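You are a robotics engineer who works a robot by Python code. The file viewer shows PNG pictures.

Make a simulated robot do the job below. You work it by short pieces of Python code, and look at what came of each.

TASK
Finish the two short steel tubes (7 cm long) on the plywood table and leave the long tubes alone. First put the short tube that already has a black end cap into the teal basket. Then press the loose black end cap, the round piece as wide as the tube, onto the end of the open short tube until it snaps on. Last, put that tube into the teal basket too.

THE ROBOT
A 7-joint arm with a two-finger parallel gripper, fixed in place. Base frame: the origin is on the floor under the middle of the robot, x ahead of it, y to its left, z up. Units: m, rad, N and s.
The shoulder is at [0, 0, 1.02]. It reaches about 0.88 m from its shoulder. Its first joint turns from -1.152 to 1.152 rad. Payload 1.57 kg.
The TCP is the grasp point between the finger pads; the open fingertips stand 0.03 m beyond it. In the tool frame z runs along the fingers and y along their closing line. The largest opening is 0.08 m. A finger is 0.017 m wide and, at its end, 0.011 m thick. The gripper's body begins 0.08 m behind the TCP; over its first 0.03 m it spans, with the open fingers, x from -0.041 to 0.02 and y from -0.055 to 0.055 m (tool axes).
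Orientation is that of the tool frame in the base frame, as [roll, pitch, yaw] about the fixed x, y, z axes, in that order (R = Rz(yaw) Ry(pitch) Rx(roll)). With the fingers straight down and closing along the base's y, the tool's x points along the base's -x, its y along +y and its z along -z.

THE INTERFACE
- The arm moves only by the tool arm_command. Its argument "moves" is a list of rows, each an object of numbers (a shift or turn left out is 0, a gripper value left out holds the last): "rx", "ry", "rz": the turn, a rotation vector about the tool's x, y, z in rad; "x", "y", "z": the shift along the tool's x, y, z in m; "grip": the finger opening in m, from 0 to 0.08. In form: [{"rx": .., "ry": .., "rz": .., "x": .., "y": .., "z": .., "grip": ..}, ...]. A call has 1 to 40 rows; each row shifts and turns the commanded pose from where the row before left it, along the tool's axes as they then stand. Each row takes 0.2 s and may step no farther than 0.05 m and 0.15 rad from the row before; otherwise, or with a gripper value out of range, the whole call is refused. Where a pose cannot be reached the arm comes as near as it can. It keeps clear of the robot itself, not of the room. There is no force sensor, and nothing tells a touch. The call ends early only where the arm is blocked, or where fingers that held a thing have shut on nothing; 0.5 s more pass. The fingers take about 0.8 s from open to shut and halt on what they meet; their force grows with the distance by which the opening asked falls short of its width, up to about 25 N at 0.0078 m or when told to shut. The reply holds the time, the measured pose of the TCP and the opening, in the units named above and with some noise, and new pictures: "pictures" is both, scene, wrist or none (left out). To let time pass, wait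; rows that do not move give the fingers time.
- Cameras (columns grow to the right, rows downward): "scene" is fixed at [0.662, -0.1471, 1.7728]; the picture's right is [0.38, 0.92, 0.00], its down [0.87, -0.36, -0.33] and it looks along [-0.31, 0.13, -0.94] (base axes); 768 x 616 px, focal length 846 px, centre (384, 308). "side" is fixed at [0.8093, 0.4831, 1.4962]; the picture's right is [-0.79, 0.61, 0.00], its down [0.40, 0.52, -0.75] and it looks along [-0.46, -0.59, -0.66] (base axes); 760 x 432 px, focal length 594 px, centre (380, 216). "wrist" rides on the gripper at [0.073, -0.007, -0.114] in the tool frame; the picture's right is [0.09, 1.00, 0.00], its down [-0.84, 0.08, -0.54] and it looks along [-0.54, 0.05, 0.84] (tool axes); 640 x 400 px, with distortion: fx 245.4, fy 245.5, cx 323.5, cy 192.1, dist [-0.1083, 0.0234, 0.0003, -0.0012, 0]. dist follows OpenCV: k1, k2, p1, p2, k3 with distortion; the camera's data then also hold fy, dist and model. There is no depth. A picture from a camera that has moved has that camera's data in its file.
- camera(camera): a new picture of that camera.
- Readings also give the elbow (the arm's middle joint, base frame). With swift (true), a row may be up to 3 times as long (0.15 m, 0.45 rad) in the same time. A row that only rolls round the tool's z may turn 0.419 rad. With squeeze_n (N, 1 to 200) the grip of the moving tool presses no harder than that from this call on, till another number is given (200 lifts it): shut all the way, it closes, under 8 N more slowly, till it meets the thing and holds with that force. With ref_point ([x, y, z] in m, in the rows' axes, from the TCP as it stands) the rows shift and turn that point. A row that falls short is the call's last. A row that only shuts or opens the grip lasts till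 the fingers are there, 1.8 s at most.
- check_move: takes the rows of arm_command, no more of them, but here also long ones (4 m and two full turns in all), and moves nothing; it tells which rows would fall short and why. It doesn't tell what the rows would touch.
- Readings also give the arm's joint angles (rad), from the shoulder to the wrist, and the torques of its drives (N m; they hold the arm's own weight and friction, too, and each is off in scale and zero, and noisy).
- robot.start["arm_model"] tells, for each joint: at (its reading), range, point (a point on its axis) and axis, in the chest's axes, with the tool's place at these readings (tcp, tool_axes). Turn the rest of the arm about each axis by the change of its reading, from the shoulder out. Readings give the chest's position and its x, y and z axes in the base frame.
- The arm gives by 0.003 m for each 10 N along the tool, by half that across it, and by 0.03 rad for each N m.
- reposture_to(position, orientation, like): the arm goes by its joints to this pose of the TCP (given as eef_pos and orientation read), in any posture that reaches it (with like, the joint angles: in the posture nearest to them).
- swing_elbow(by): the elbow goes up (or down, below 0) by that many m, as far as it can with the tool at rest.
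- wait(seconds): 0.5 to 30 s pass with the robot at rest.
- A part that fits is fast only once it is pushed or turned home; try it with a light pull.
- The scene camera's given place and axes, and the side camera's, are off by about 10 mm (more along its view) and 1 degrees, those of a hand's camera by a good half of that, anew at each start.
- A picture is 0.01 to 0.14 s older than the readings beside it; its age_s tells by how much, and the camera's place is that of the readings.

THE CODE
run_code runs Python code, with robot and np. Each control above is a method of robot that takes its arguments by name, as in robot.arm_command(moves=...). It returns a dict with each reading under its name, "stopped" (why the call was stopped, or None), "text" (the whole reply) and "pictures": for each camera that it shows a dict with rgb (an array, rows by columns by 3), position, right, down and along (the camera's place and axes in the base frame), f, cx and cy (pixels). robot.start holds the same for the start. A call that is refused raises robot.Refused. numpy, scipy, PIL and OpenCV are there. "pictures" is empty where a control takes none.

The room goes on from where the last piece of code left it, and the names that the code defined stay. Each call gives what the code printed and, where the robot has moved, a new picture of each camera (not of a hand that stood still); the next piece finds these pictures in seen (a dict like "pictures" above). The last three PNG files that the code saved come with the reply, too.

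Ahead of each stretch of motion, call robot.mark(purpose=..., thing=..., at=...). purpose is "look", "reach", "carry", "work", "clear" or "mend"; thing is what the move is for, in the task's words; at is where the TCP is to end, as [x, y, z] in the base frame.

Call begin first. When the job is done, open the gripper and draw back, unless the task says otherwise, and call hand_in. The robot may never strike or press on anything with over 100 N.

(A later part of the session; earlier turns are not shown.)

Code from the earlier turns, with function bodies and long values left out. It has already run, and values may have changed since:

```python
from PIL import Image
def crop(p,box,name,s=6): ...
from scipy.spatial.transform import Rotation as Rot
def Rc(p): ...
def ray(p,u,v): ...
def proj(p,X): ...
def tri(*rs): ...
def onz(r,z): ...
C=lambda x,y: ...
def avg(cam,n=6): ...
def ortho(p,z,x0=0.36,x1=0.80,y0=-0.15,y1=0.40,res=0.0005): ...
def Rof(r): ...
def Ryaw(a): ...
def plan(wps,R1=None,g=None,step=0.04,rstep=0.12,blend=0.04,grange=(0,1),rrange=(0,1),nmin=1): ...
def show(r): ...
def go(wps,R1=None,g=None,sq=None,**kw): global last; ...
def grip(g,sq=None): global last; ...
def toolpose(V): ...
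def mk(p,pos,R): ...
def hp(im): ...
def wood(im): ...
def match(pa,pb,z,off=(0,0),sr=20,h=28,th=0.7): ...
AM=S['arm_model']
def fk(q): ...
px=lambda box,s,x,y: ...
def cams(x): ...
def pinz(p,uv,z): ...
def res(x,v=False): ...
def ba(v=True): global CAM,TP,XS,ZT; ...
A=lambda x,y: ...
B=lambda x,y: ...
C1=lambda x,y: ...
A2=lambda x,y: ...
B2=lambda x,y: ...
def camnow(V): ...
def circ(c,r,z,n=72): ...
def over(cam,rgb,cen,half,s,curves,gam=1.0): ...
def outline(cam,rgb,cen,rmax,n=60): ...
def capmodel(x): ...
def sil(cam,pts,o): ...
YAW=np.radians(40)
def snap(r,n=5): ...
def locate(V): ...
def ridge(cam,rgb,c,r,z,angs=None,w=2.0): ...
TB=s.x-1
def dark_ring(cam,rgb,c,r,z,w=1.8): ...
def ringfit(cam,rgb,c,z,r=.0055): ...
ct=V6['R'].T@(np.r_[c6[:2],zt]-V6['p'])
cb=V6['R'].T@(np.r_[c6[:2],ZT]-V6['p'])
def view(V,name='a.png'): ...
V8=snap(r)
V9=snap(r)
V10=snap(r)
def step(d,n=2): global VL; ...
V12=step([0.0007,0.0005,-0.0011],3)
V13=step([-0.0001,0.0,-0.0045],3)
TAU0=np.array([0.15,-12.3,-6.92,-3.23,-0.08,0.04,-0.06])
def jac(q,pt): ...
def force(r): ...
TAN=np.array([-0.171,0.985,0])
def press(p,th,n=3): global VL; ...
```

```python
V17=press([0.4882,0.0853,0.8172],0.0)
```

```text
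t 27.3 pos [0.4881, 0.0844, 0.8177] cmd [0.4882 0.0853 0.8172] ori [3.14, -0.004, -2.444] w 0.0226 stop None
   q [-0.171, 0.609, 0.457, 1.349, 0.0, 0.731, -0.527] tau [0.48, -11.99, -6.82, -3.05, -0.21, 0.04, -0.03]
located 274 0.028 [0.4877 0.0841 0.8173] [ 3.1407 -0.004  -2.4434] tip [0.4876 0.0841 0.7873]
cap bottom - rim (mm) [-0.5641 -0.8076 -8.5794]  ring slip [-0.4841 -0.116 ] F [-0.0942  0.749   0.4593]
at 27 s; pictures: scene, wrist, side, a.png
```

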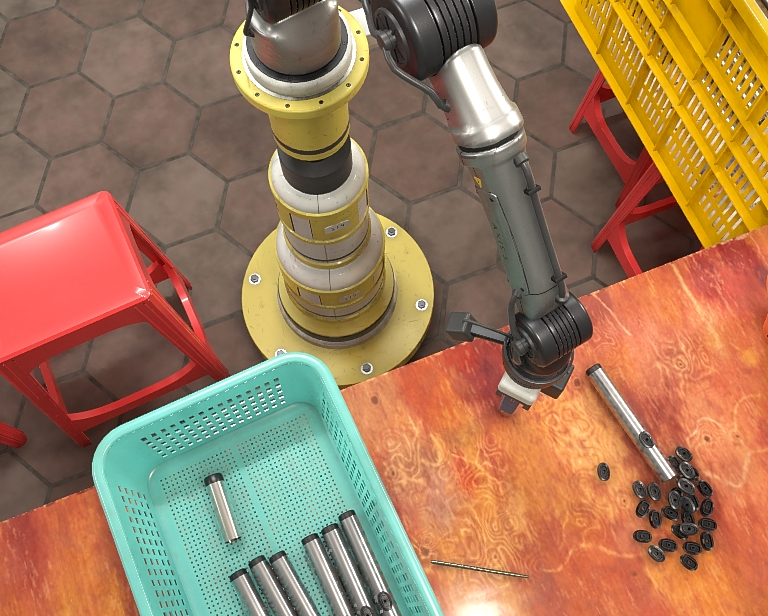

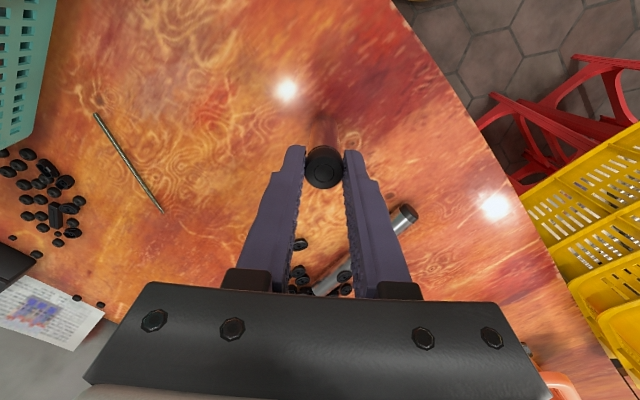

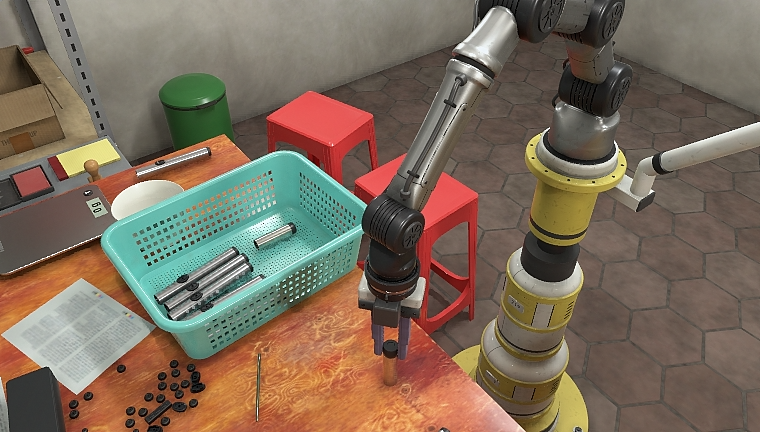

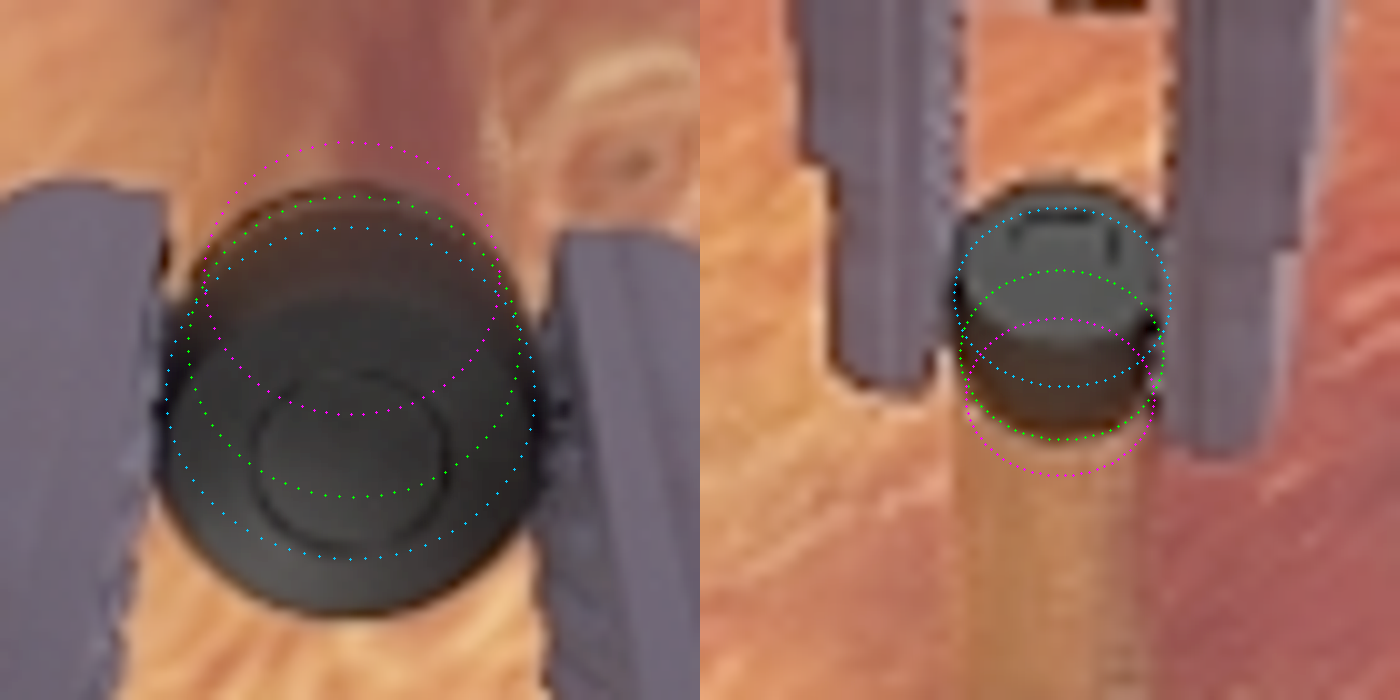

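```python
robot.mark(purpose='work',thing='loose black end cap onto the open short tube',at=[0.488,0.085,0.83])
r=grip(0.032)
r=go([[0.4880,0.0853,0.8415]],step=0.012)
r=grip(0.0)
V18=snap(r);locate(V18)
crop(V18['wrist'],(280,100,370,190),'c.png',10);crop(V18['side'],(360,315,425,390),'b.png',13)
```

```text
t 27.9 pos [0.4881, 0.0843, 0.8176] cmd [0.4882 0.0853 0.8172] ori [3.14, -0.004, -2.444] w 0.0325 stop None
   q [-0.171, 0.609, 0.457, 1.349, -0.002, 0.731, -0.525] tau [0.16, -12.13, -6.95, -3.22, -0.11, 0.03, -0.03]
t 29.0 pos [0.4884, 0.0856, 0.8407] cmd [0.488  0.0853 0.8415] ori [-3.141, -0.004, -2.444] w 0.0325 stop None
   q [-0.175, 0.576, 0.435, 1.353, -0.002, 0.78, -0.524] tau [-0.03, -11.4, -7.14, -3.67, -0.12, 0.16, -0.02]
t 29.7 pos [0.4884, 0.0857, 0.8407] cmd [0.488  0.0853 0.8415] ori [-3.141, -0.004, -2.444] w 0.0 stop None
   q [-0.175, 0.576, 0.435, 1.353, -0.002, 0.78, -0.524] tau [0.22, -11.99, -7.05, -3.5, -0.09, 0.03, -0.07]
located 385 0.031 [0.4886 0.0856 0.8411] [ 3.1413 -0.0037 -2.4436] tip [0.4885 0.0855 0.8111]
at 30 s; pictures: scene, wrist, side, c.png, b.png
```

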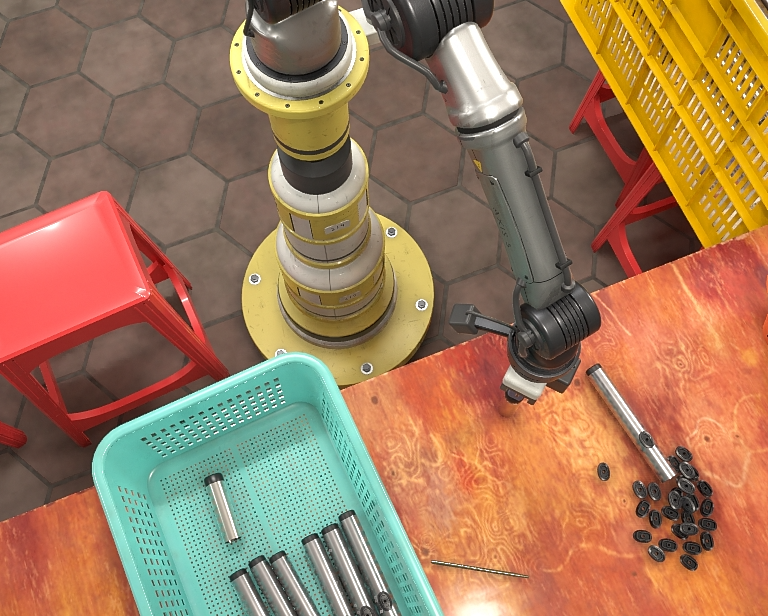

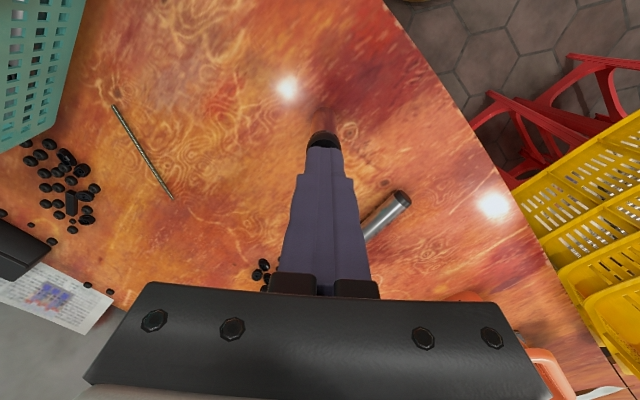

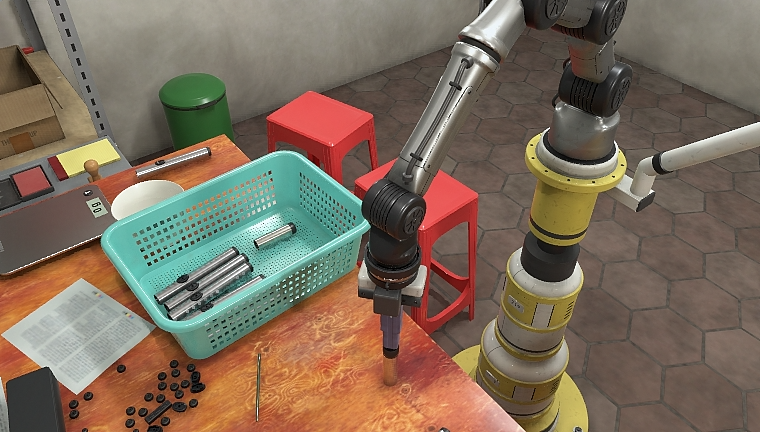

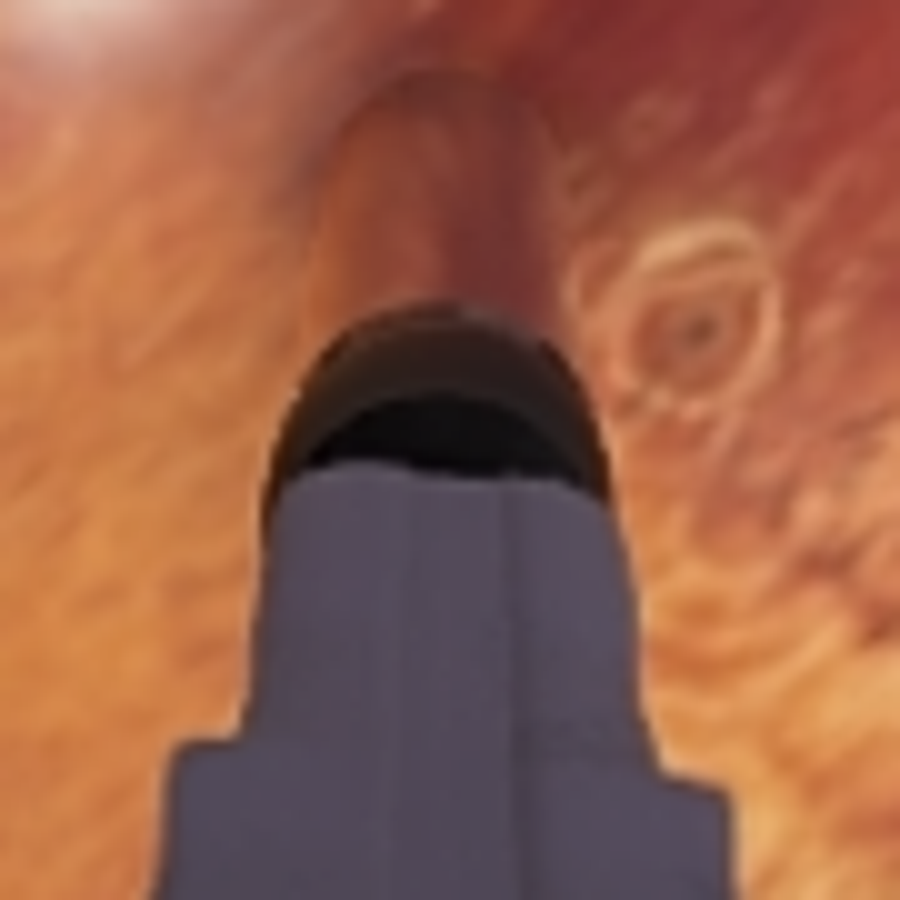

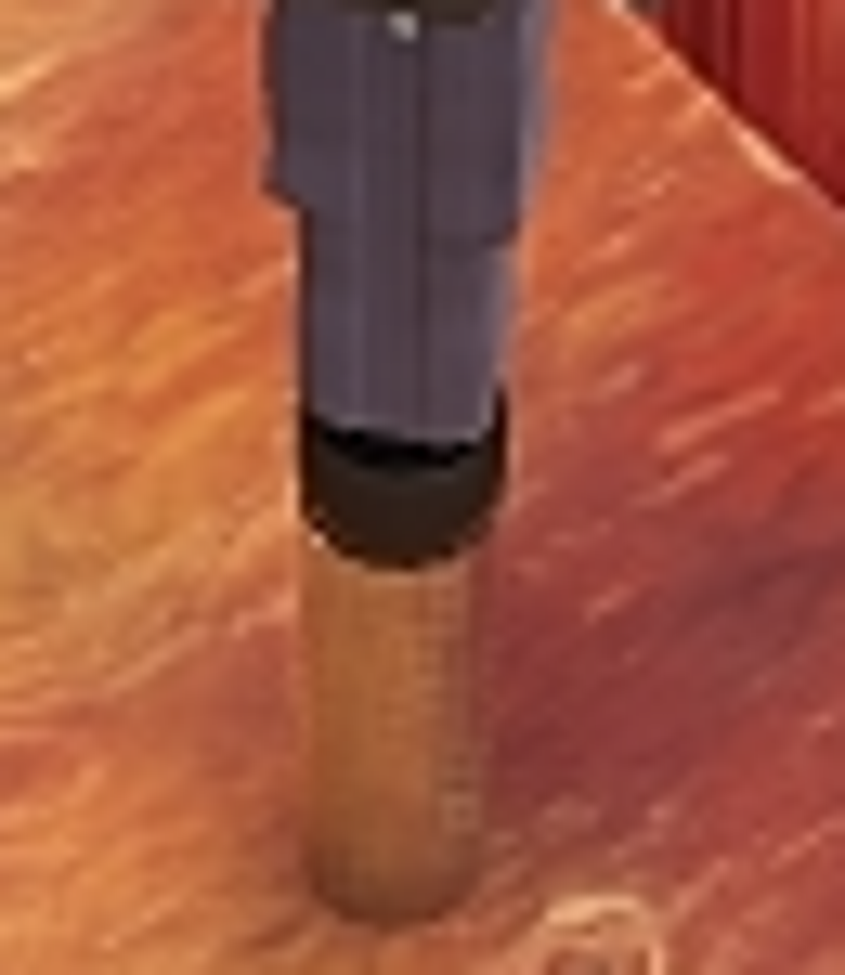

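```python
RAD=np.array([0.985,0.171,0]);PC=np.array([0.4877,0.0850,0.8352])
def pp(e,drop=0): return PC-0.32*e*RAD-[0,0,e+drop], Rot.from_rotvec(TAN*1.1*e).as_matrix()@Ryaw(YAW)
def rep(r):
    global VL
    VL=snap(r,2);locate(VL);print('tip above rim mm',(VL['p']+.03*VL['R'][:,2]-TB[:3])*1000,'F',force(r))
    a=Image.fromarray(VL['wrist']['rgb']).crop((285,100,365,180)).resize((720,720),Image.BICUBIC);b=Image.fromarray(VL['side']['rgb']).crop((360,328,420,388)).resize((720,720),Image.BICUBIC)
    Image.fromarray(np.hstack([a,b])).save('a.png');return VL
p,R=pp(0.013)
r=go([PC,p],R,step=0.004,blend=0.001,rrange=(0.32,1))
V19=rep(r)
```

```text
t 31.6 pos [0.4885, 0.0839, 0.8325] cmd [0.4836 0.0843 0.8222] ori [3.14, 0.007, -2.444] w 0.0 stop None
   q [-0.169, 0.578, 0.447, 1.36, 0.009, 0.752, -0.536] tau [1.24, -1.98, 0.31, 1.08, -0.38, 0.31, -0.11]
located 378 0.038 [0.488  0.0842 0.8342] [ 3.1404  0.0069 -2.4433] tip [0.4882 0.0844 0.8042]
tip above rim mm [ 0.3971 -0.2877 14.5951] F [ 0.3928  1.7925 18.6084]
at 32 s; pictures: scene, wrist, side, a.png
```

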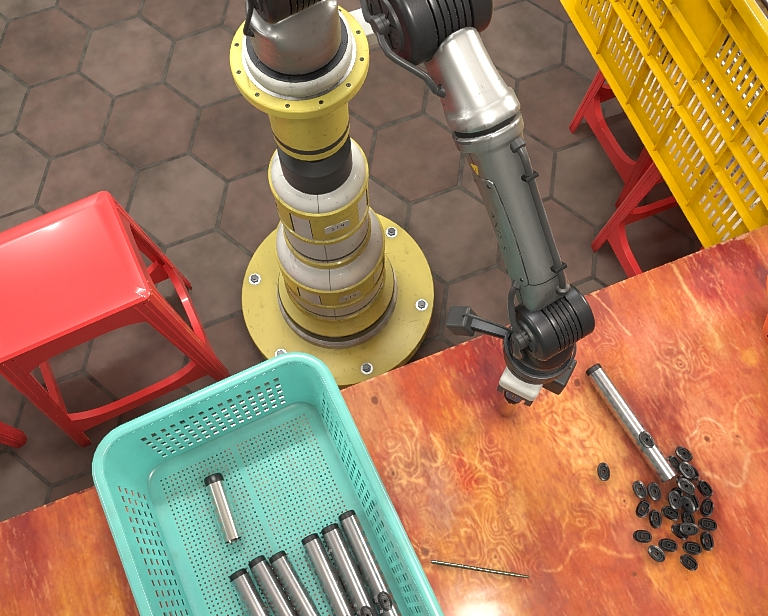

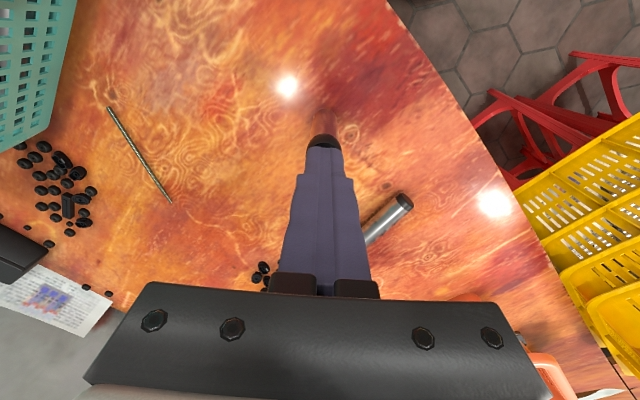

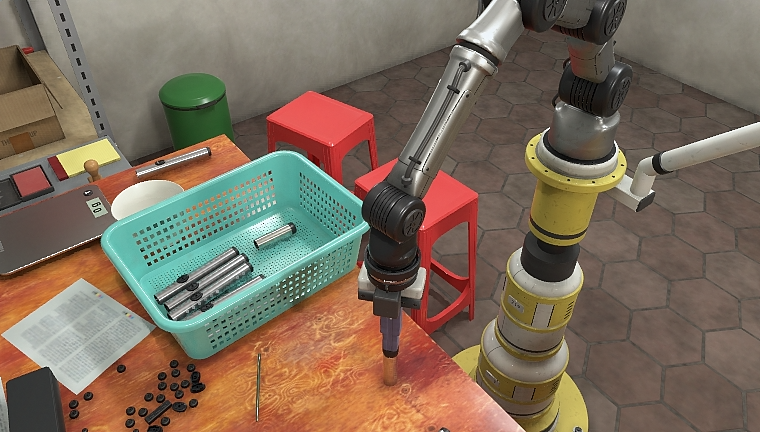

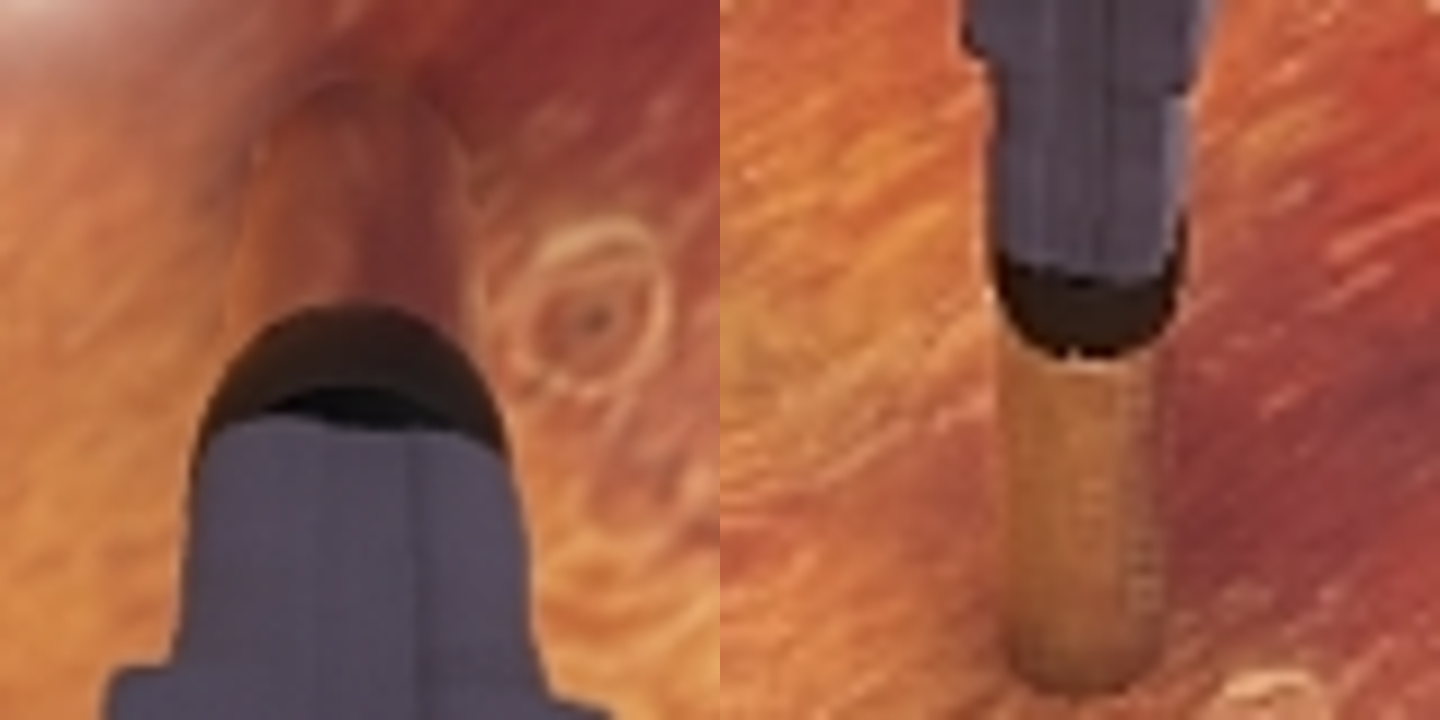

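```python
PC=PC+[0.0001,0.0008,0]
p,R=pp(0.021)
r=go([p],R,step=0.003)
V20=rep(r)
```

```text
t 33.0 pos [0.4881, 0.0852, 0.8308] cmd [0.4812 0.0847 0.8142] ori [3.141, 0.003, -2.444] w 0.0 stop None
   q [-0.171, 0.585, 0.45, 1.356, 0.002, 0.747, -0.527] tau [0.98, 2.05, 3.16, 2.9, -0.2, 0.76, -0.13]
located 373 0.031 [0.4878 0.0849 0.8304] [-3.1398  0.004  -2.4431] tip [0.4879 0.085  0.8004]
tip above rim mm [ 0.1406  0.3397 10.7852] F [ 2.0085  1.2386 24.8181]
at 33 s; pictures: scene, wrist, side, a.png
```

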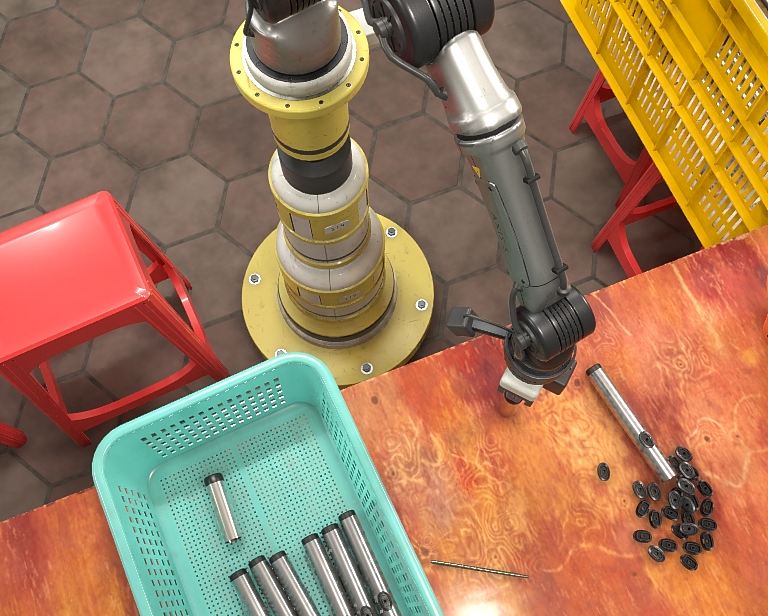

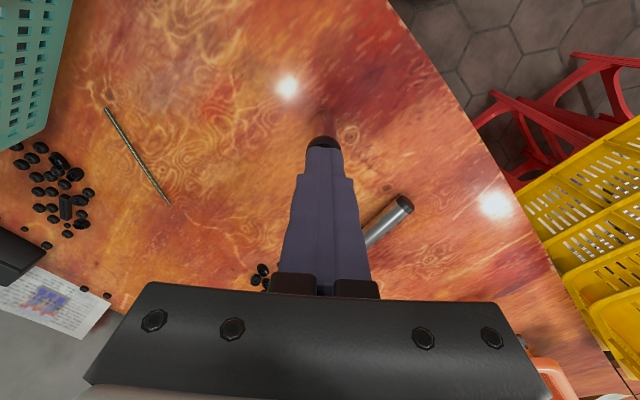

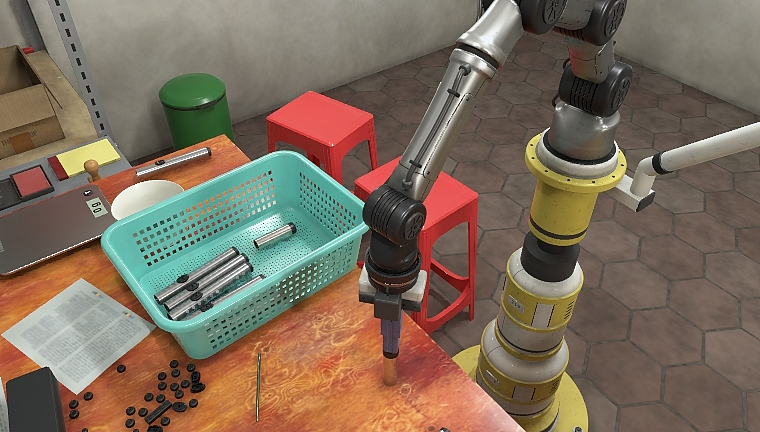

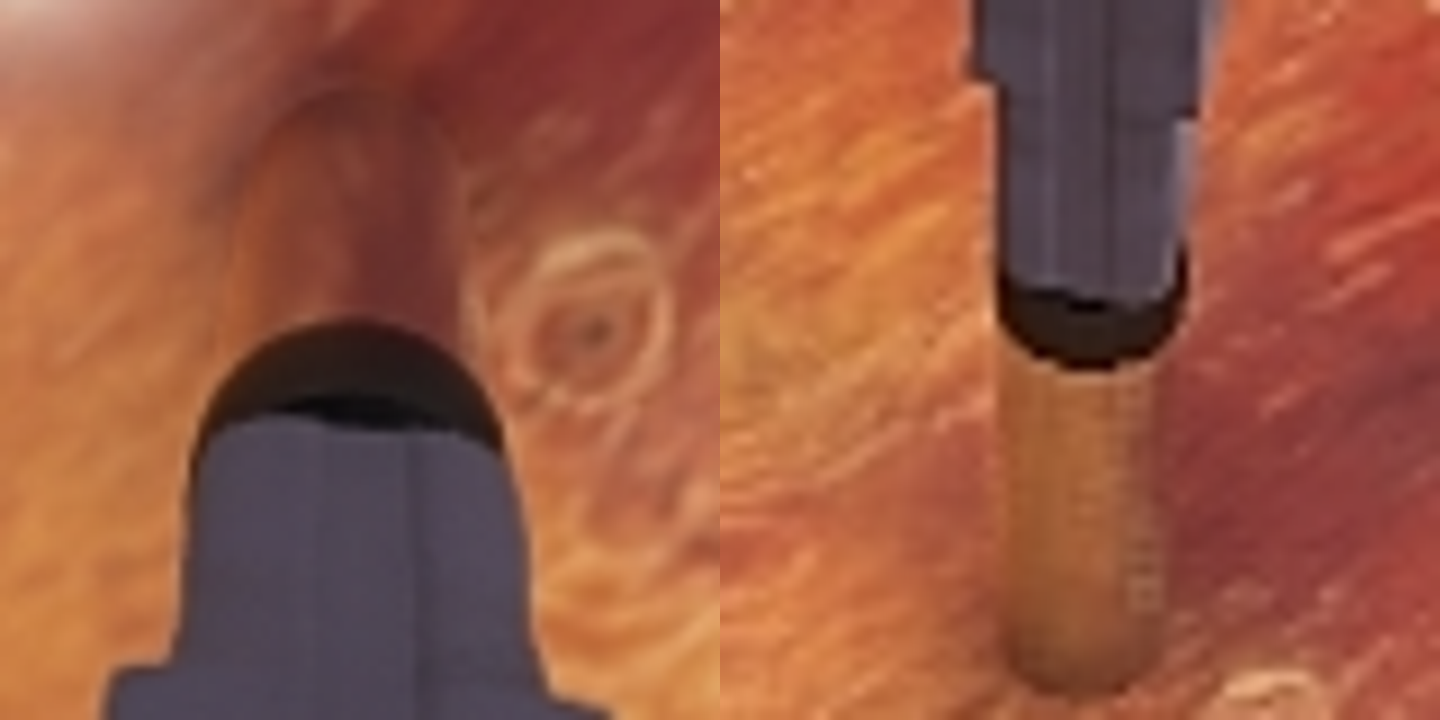

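```python
p,R=pp(0.023,0.005)
r=go([p+[0,0.0002,0]],R,step=0.003)
V21=rep(r)
```

```text
t 33.9 pos [0.4885, 0.0854, 0.8306] cmd [0.4806 0.0847 0.8072] ori [-3.141, 0.003, -2.444] w 0.0 stop None
   q [-0.173, 0.586, 0.449, 1.354, 0.002, 0.749, -0.527] tau [0.16, 7.39, 7.11, 4.35, -0.16, -0.62, -0.03]
located 374 0.034 [0.4882 0.0851 0.8301] [-3.1398  0.0026 -2.4432] tip [0.4883 0.0851 0.8001]
tip above rim mm [ 0.5114  0.4663 10.5585] F [-2.6172 -0.0426 39.4327]
at 34 s; pictures: scene, wrist, side, a.png
```

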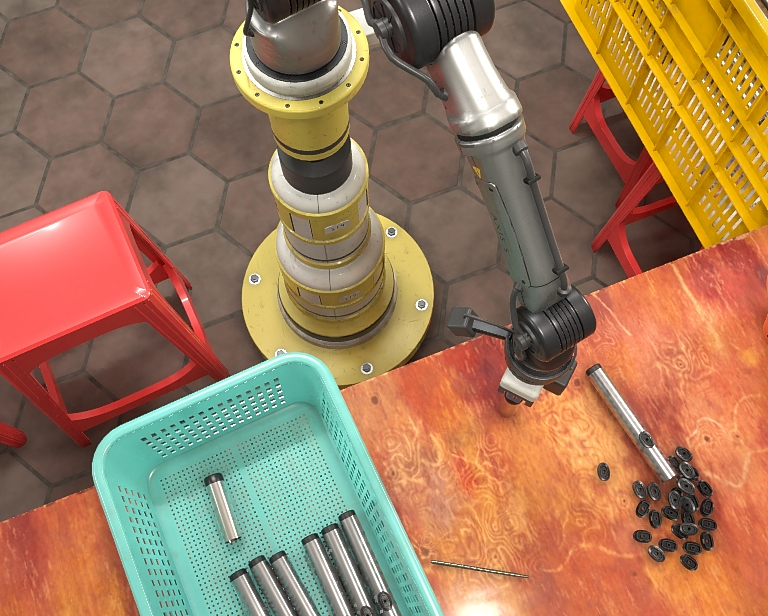

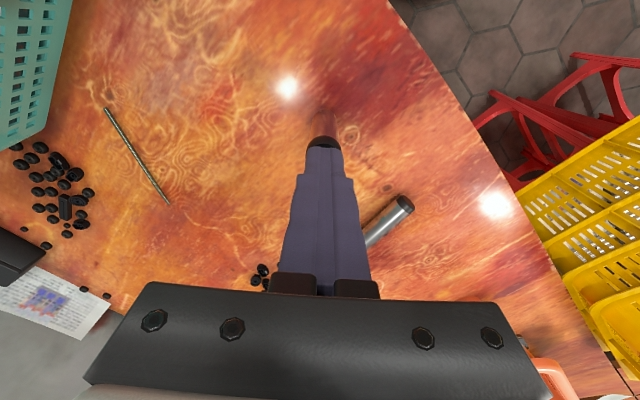

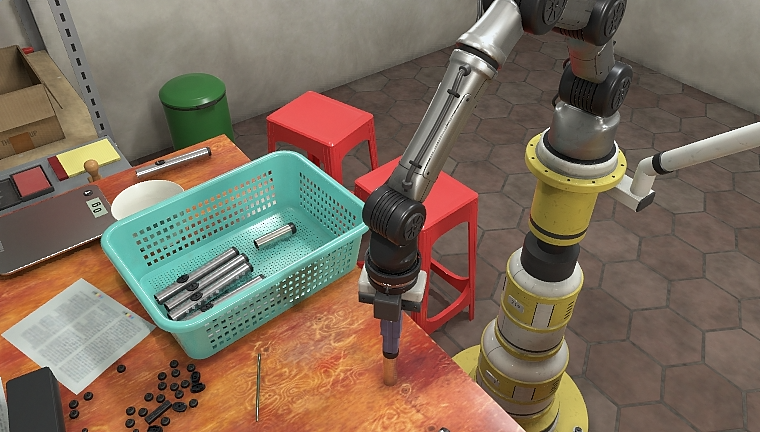

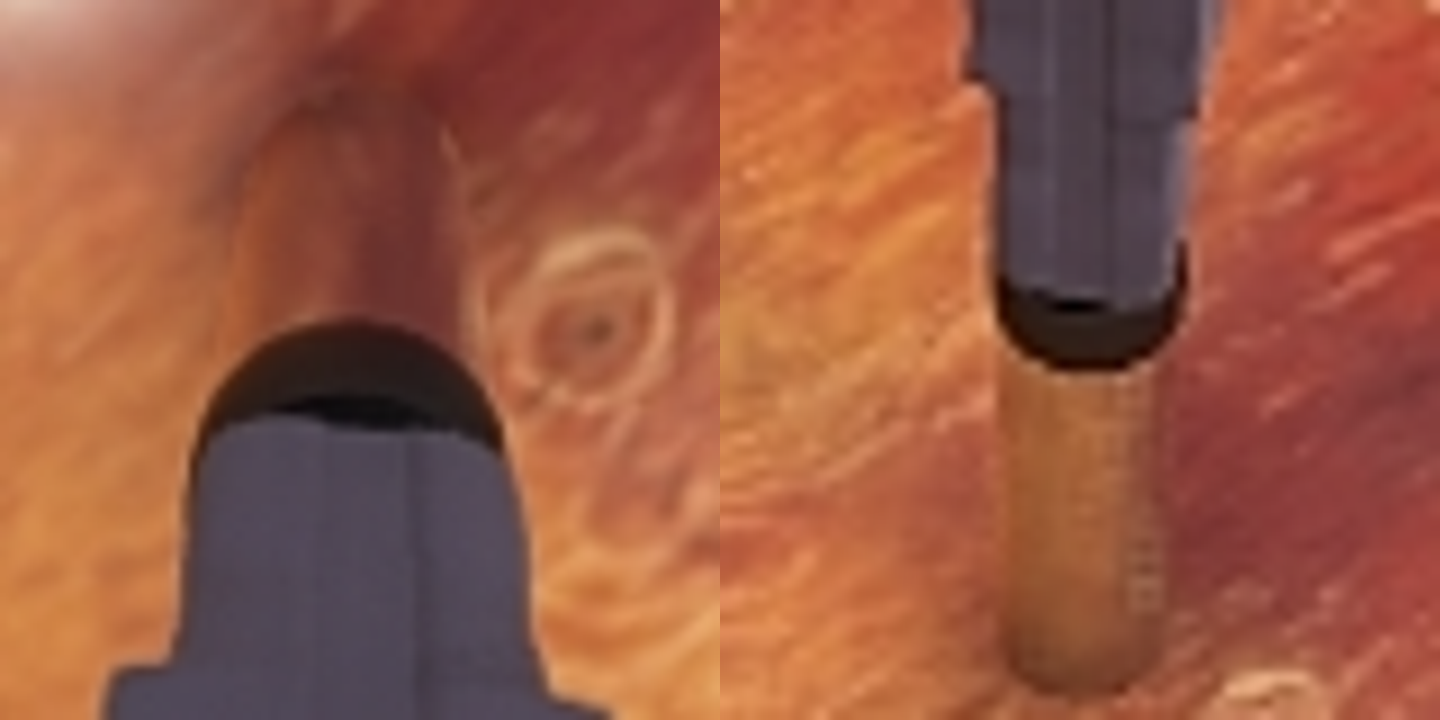

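```python
r=go([[0.4880,0.0856,0.8305],[0.4880,0.0856,0.835]],Ryaw(YAW),step=0.008,blend=0.001,rrange=(0,0.84))
robot.mark(purpose='reach',thing='newly capped short tube',at=[0.488,0.085,0.821])
r=grip(0.036)
r=go([[0.4880,0.0854,0.8208]],step=0.01)
V22=rep(r)
for z in(0.7995,0.8005,0.8015): print(z,ringfit(V22['cam'],V22['wrist']['rgb'],TB,z),ringfit(CAM['side'],V22['side']['rgb'],TB,z))
```

```text
t 35.4 pos [0.486, 0.0855, 0.8348] cmd [0.488  0.0856 0.835 ] ori [-3.141, 0.001, -2.444] w 0.0 stop None
   q [-0.173, 0.574, 0.449, 1.36, -0.002, 0.756, -0.524] tau [0.48, -12.1, -6.98, -3.2, -0.09, 0.13, -0.09]
t 36.2 pos [0.4859, 0.0854, 0.8348] cmd [0.488  0.0856 0.835 ] ori [-3.141, 0.001, -2.444] w 0.0361 stop None
   q [-0.173, 0.574, 0.449, 1.36, -0.002, 0.757, -0.524] tau [0.33, -11.81, -7.05, -3.32, -0.09, 0.05, -0.08]
t 37.1 pos [0.4873, 0.0853, 0.8203] cmd [0.488  0.0854 0.8208] ori [-3.138, -0.001, -2.444] w 0.0361 stop None
   q [-0.173, 0.6, 0.459, 1.351, -0.002, 0.73, -0.524] tau [0.49, -11.77, -7.2, -3.58, -0.06, 0.05, -0.1]
located 252 0.031 [0.4877 0.0848 0.8197] [-3.1391 -0.0007 -2.4432] tip [0.4877 0.0848 0.7897]
tip above rim mm [-0.0886  0.1093  0.1425] F [-0.2651  0.0437 -0.1005]
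0.7995 [0.488  0.0848 0.0057] [0.4887 0.0853 0.0067]
0.8005 [0.4876 0.0844 0.0056] [0.4891 0.0854 0.0065]
0.8015 [0.4873 0.0841 0.0056] [0.4892 0.0859 0.0061]
at 37 s; pictures: scene, wrist, side, a.png
```

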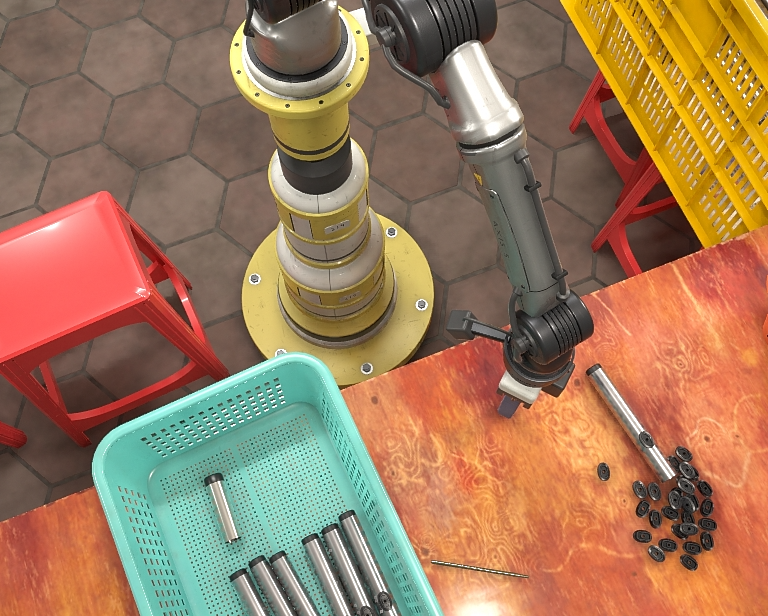

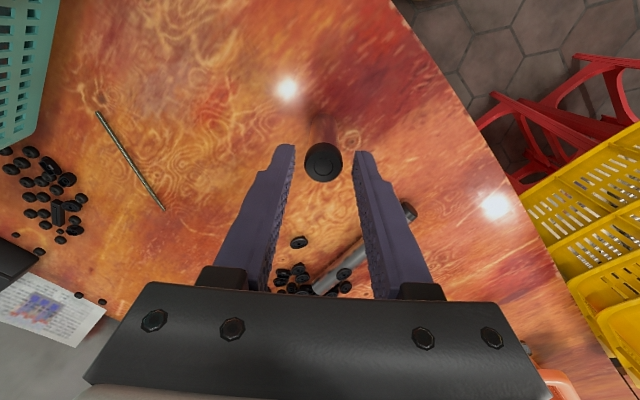

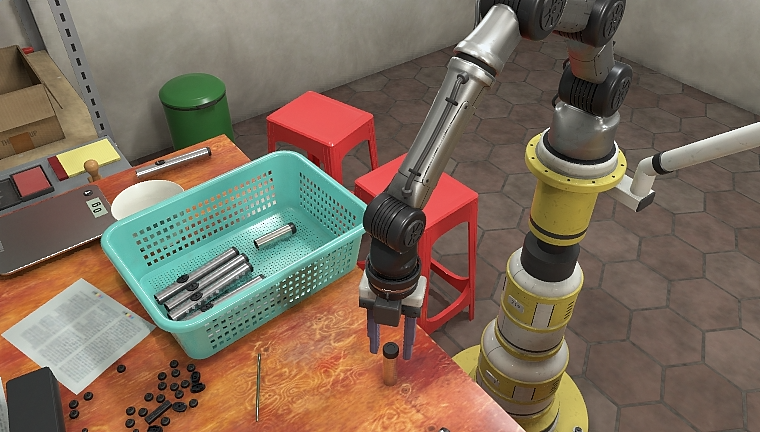

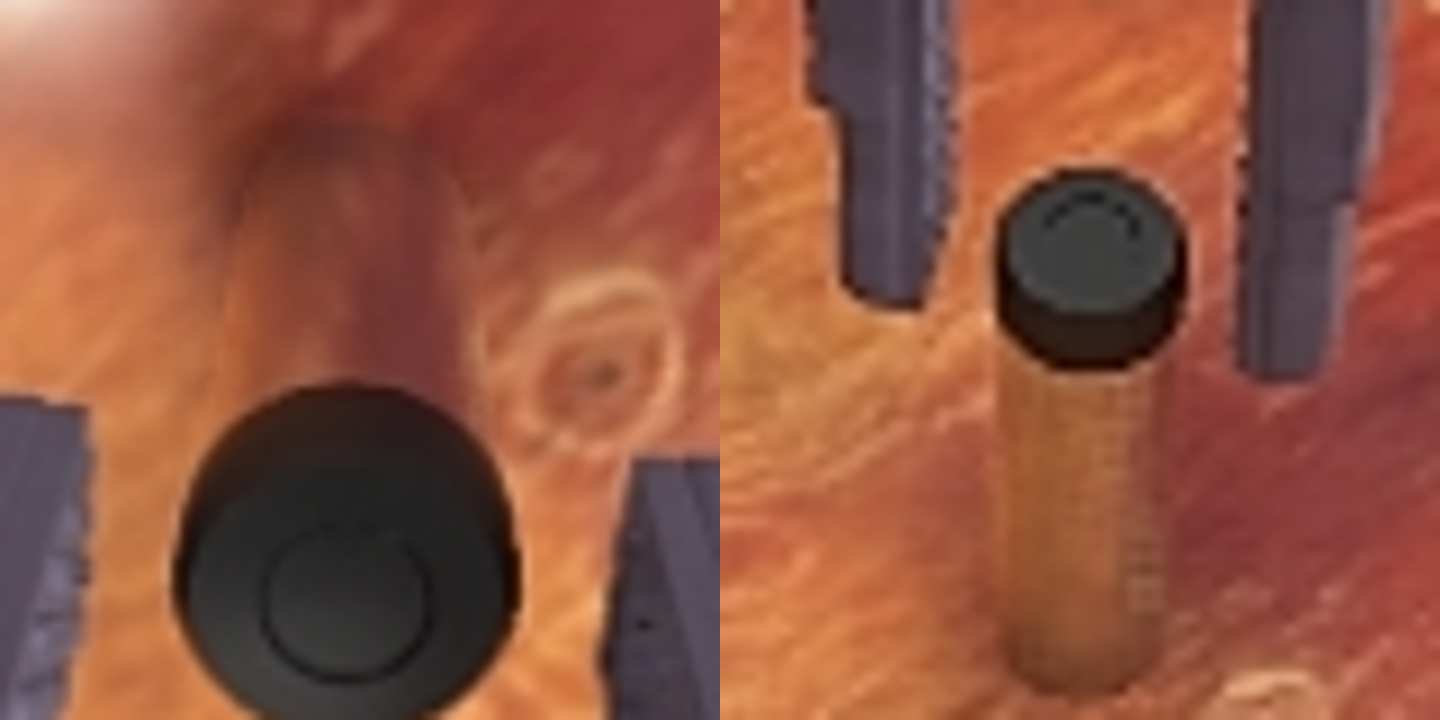

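```python
r=grip(0.0,sq=18)
robot.mark(purpose='work',thing='black end cap on the short tube (light pull)',at=[0.488,0.0854,0.846])
r=go([[0.4880,0.0854,0.846]],step=0.012)
V23=rep(r)
```

```text
t 38.3 pos [0.4875, 0.0852, 0.8203] cmd [0.488  0.0854 0.8208] ori [-3.138, -0.001, -2.444] w 0.0228 stop None
   q [-0.173, 0.6, 0.459, 1.351, -0.002, 0.73, -0.524] tau [0.2, -11.97, -6.97, -3.35, -0.12, 0.04, -0.08]
t 39.3 pos [0.4877, 0.0851, 0.8461] cmd [0.488  0.0854 0.846 ] ori [-3.138, -0.001, -2.444] w 0.0228 stop None
   q [-0.173, 0.562, 0.436, 1.358, -0.002, 0.784, -0.524] tau [0.26, -12.12, -7.21, -3.64, -0.09, 0.13, -0.05]
located 281 0.032 [0.4878 0.0847 0.8458] [-3.1392 -0.0005 -2.4432] tip [0.4879 0.0846 0.8158]
tip above rim mm [ 0.098  -0.018  26.2064] F [ 0.0481  0.0943 -0.7283]
at 39 s; pictures: scene, wrist, side, a.png
```

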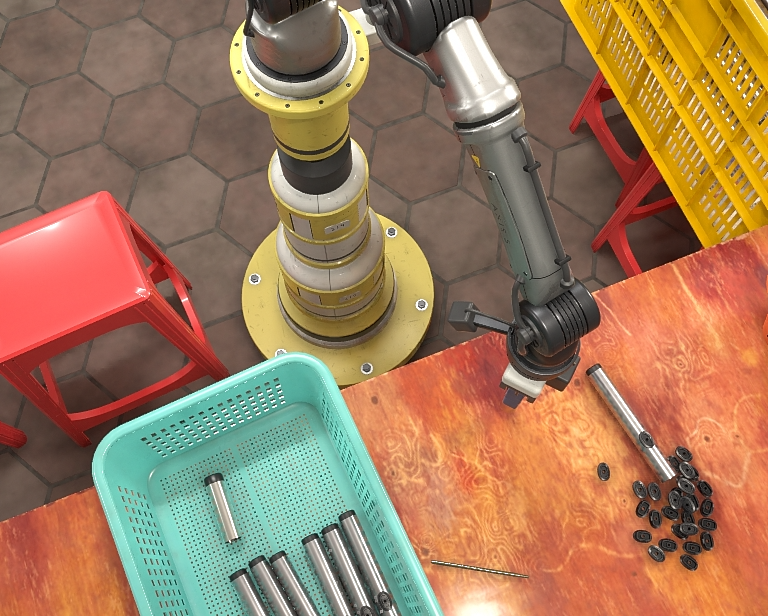

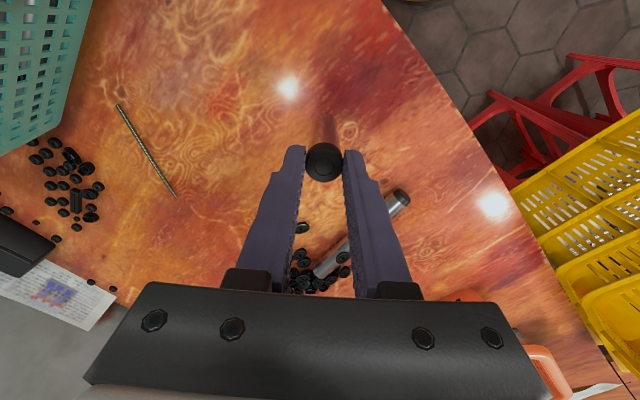

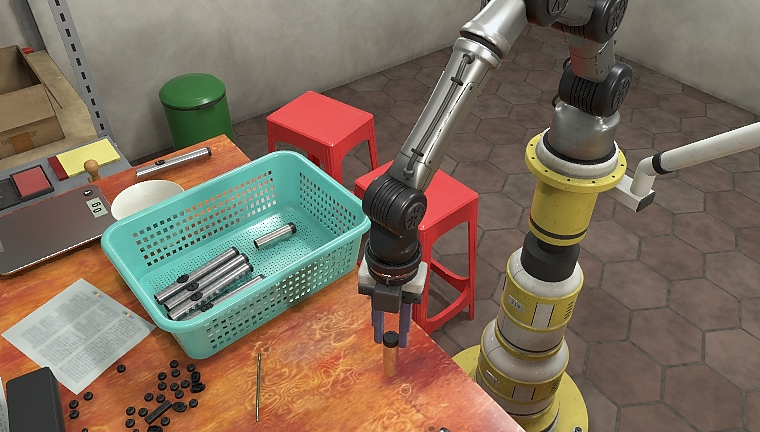

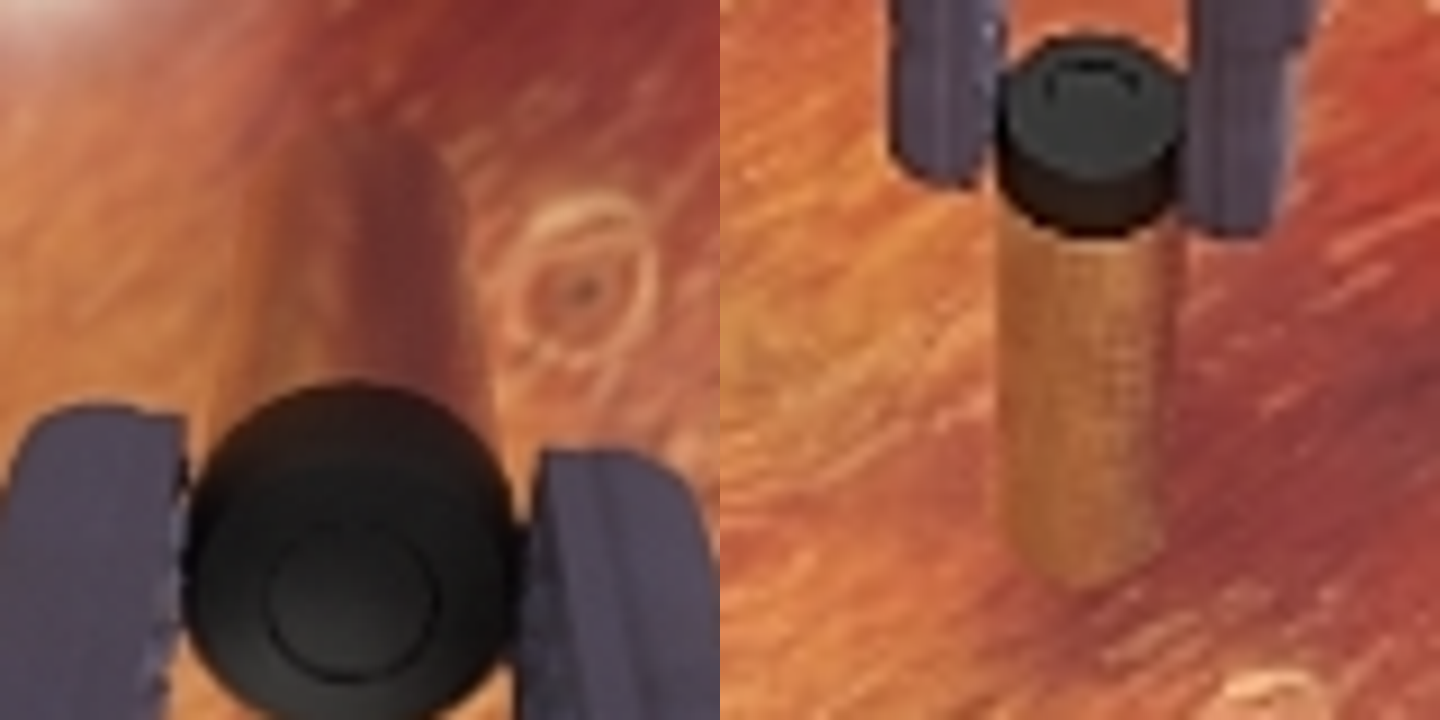

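```python
w=[[0.488,0.0854,0.965],[0.455,-0.215,0.965],[0.455,-0.215,0.8240]]
print(robot.check_move(moves=plan(w,step=0.038,blend=0.06)[0])['text'])
robot.mark(purpose='carry',thing='newly capped short tube',at=[0.455,-0.215,0.823])
r=go(w,step=0.038,blend=0.06)
V24=snap(r);print(V24['wrist']['position'],V22['wrist']['position'],fk(r['joint angles'])[0])
crop(V24['side'],(255,190,335,275),'b.png',11);crop(V24['wrist'],(270,85,380,195),'c.png',8)
```

```text
every row is in reach
t 43.0 pos [0.4542, -0.216, 0.8252] cmd [ 0.455 -0.215  0.824] ori [-3.138, -0.001, -2.444] w 0.0228 stop None
   q [0.445, 0.646, 0.379, 1.37, 0.0, 0.744, -1.141] tau [0.3, -12.37, -6.77, -3.35, -0.1, 0.03, -0.07]
[ 0.4031 -0.2683  0.9396] [0.4374 0.0329 0.9336] [ 0.4539 -0.2165  0.8244]
at 43 s; pictures: scene, wrist, side, b.png, c.png
```

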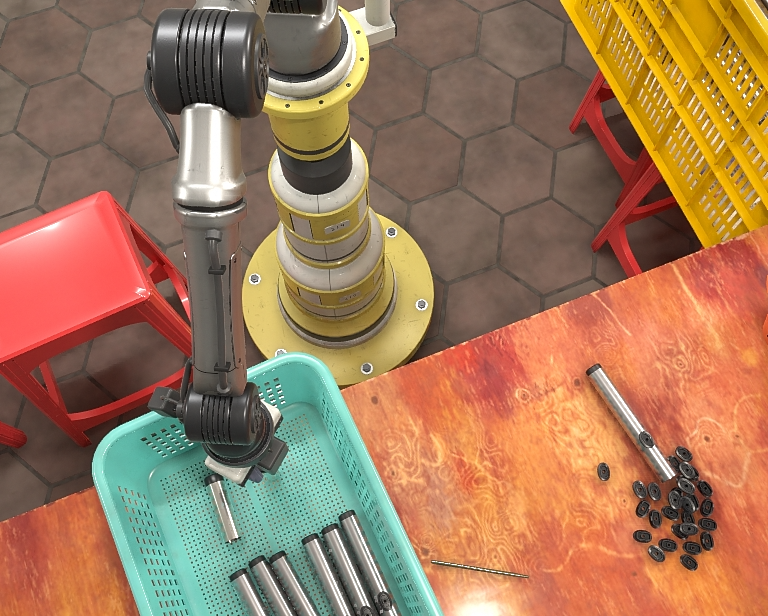

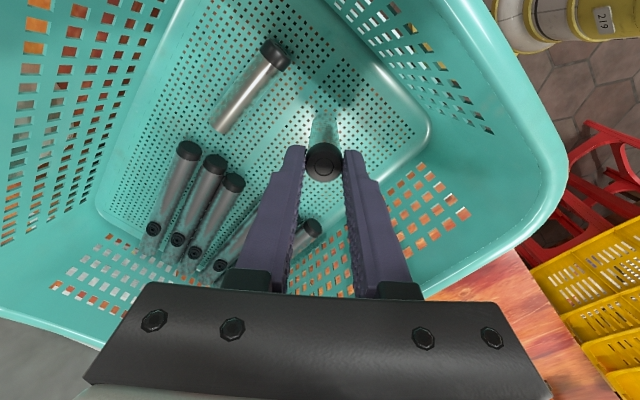

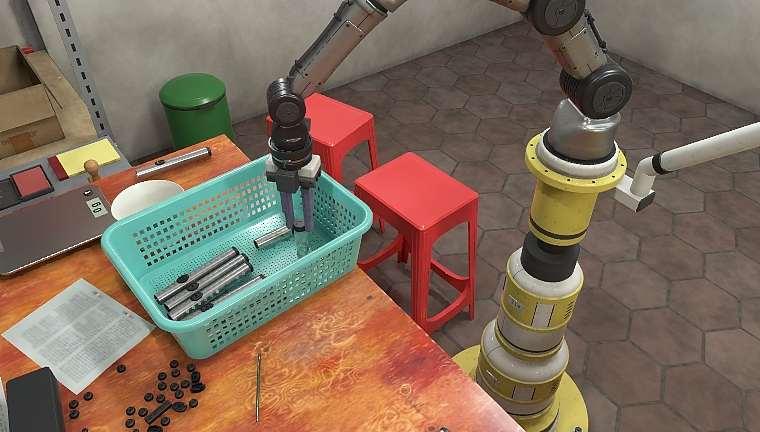

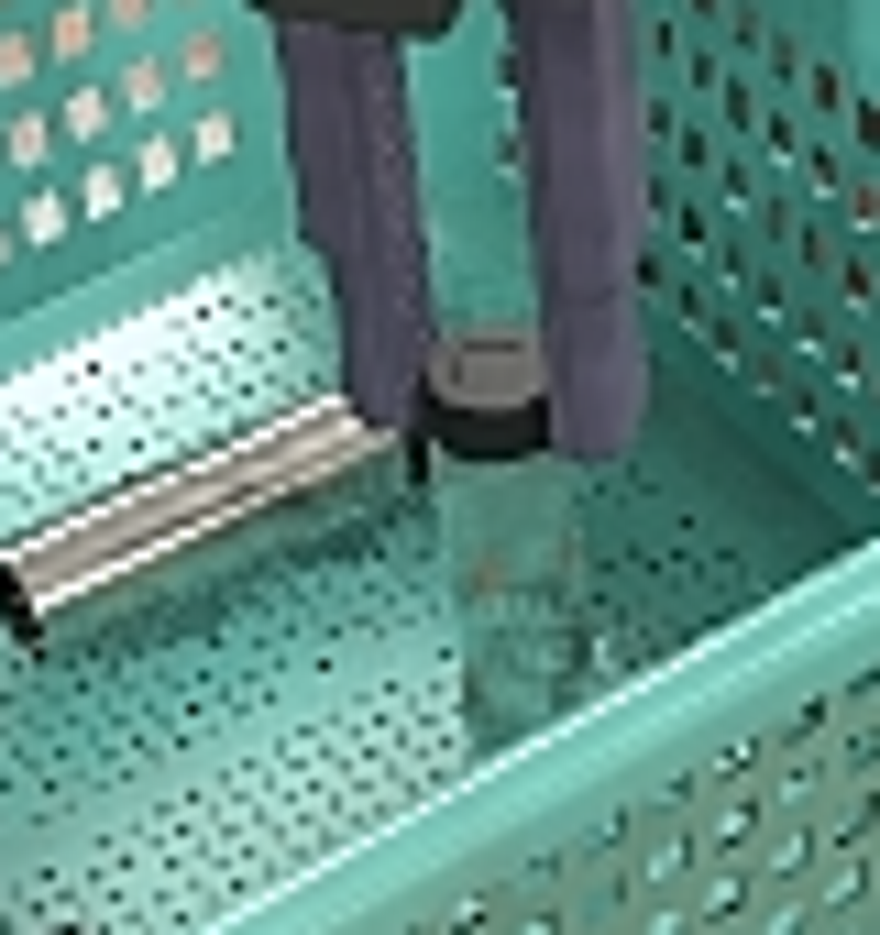

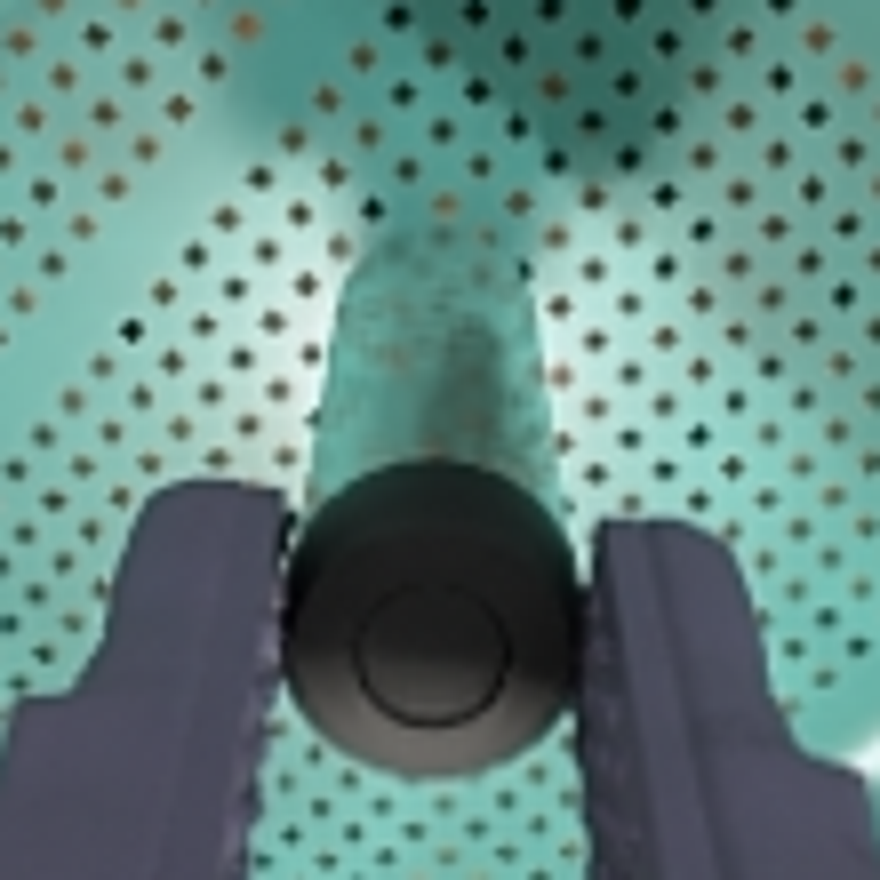

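```python
r=go([[0.4547,-0.215,0.8210]],nmin=2)
```

```text
t 43.5 pos [0.4541, -0.216, 0.8247] cmd [ 0.4547 -0.215   0.821 ] ori [-3.138, -0.001, -2.444] w 0.0228 stop None
   q [0.445, 0.648, 0.379, 1.368, 0.0, 0.745, -1.141] tau [0.4, -10.04, -6.07, -3.19, -0.03, -0.2, -0.11]
at 44 s; pictures: scene, wrist, side
```

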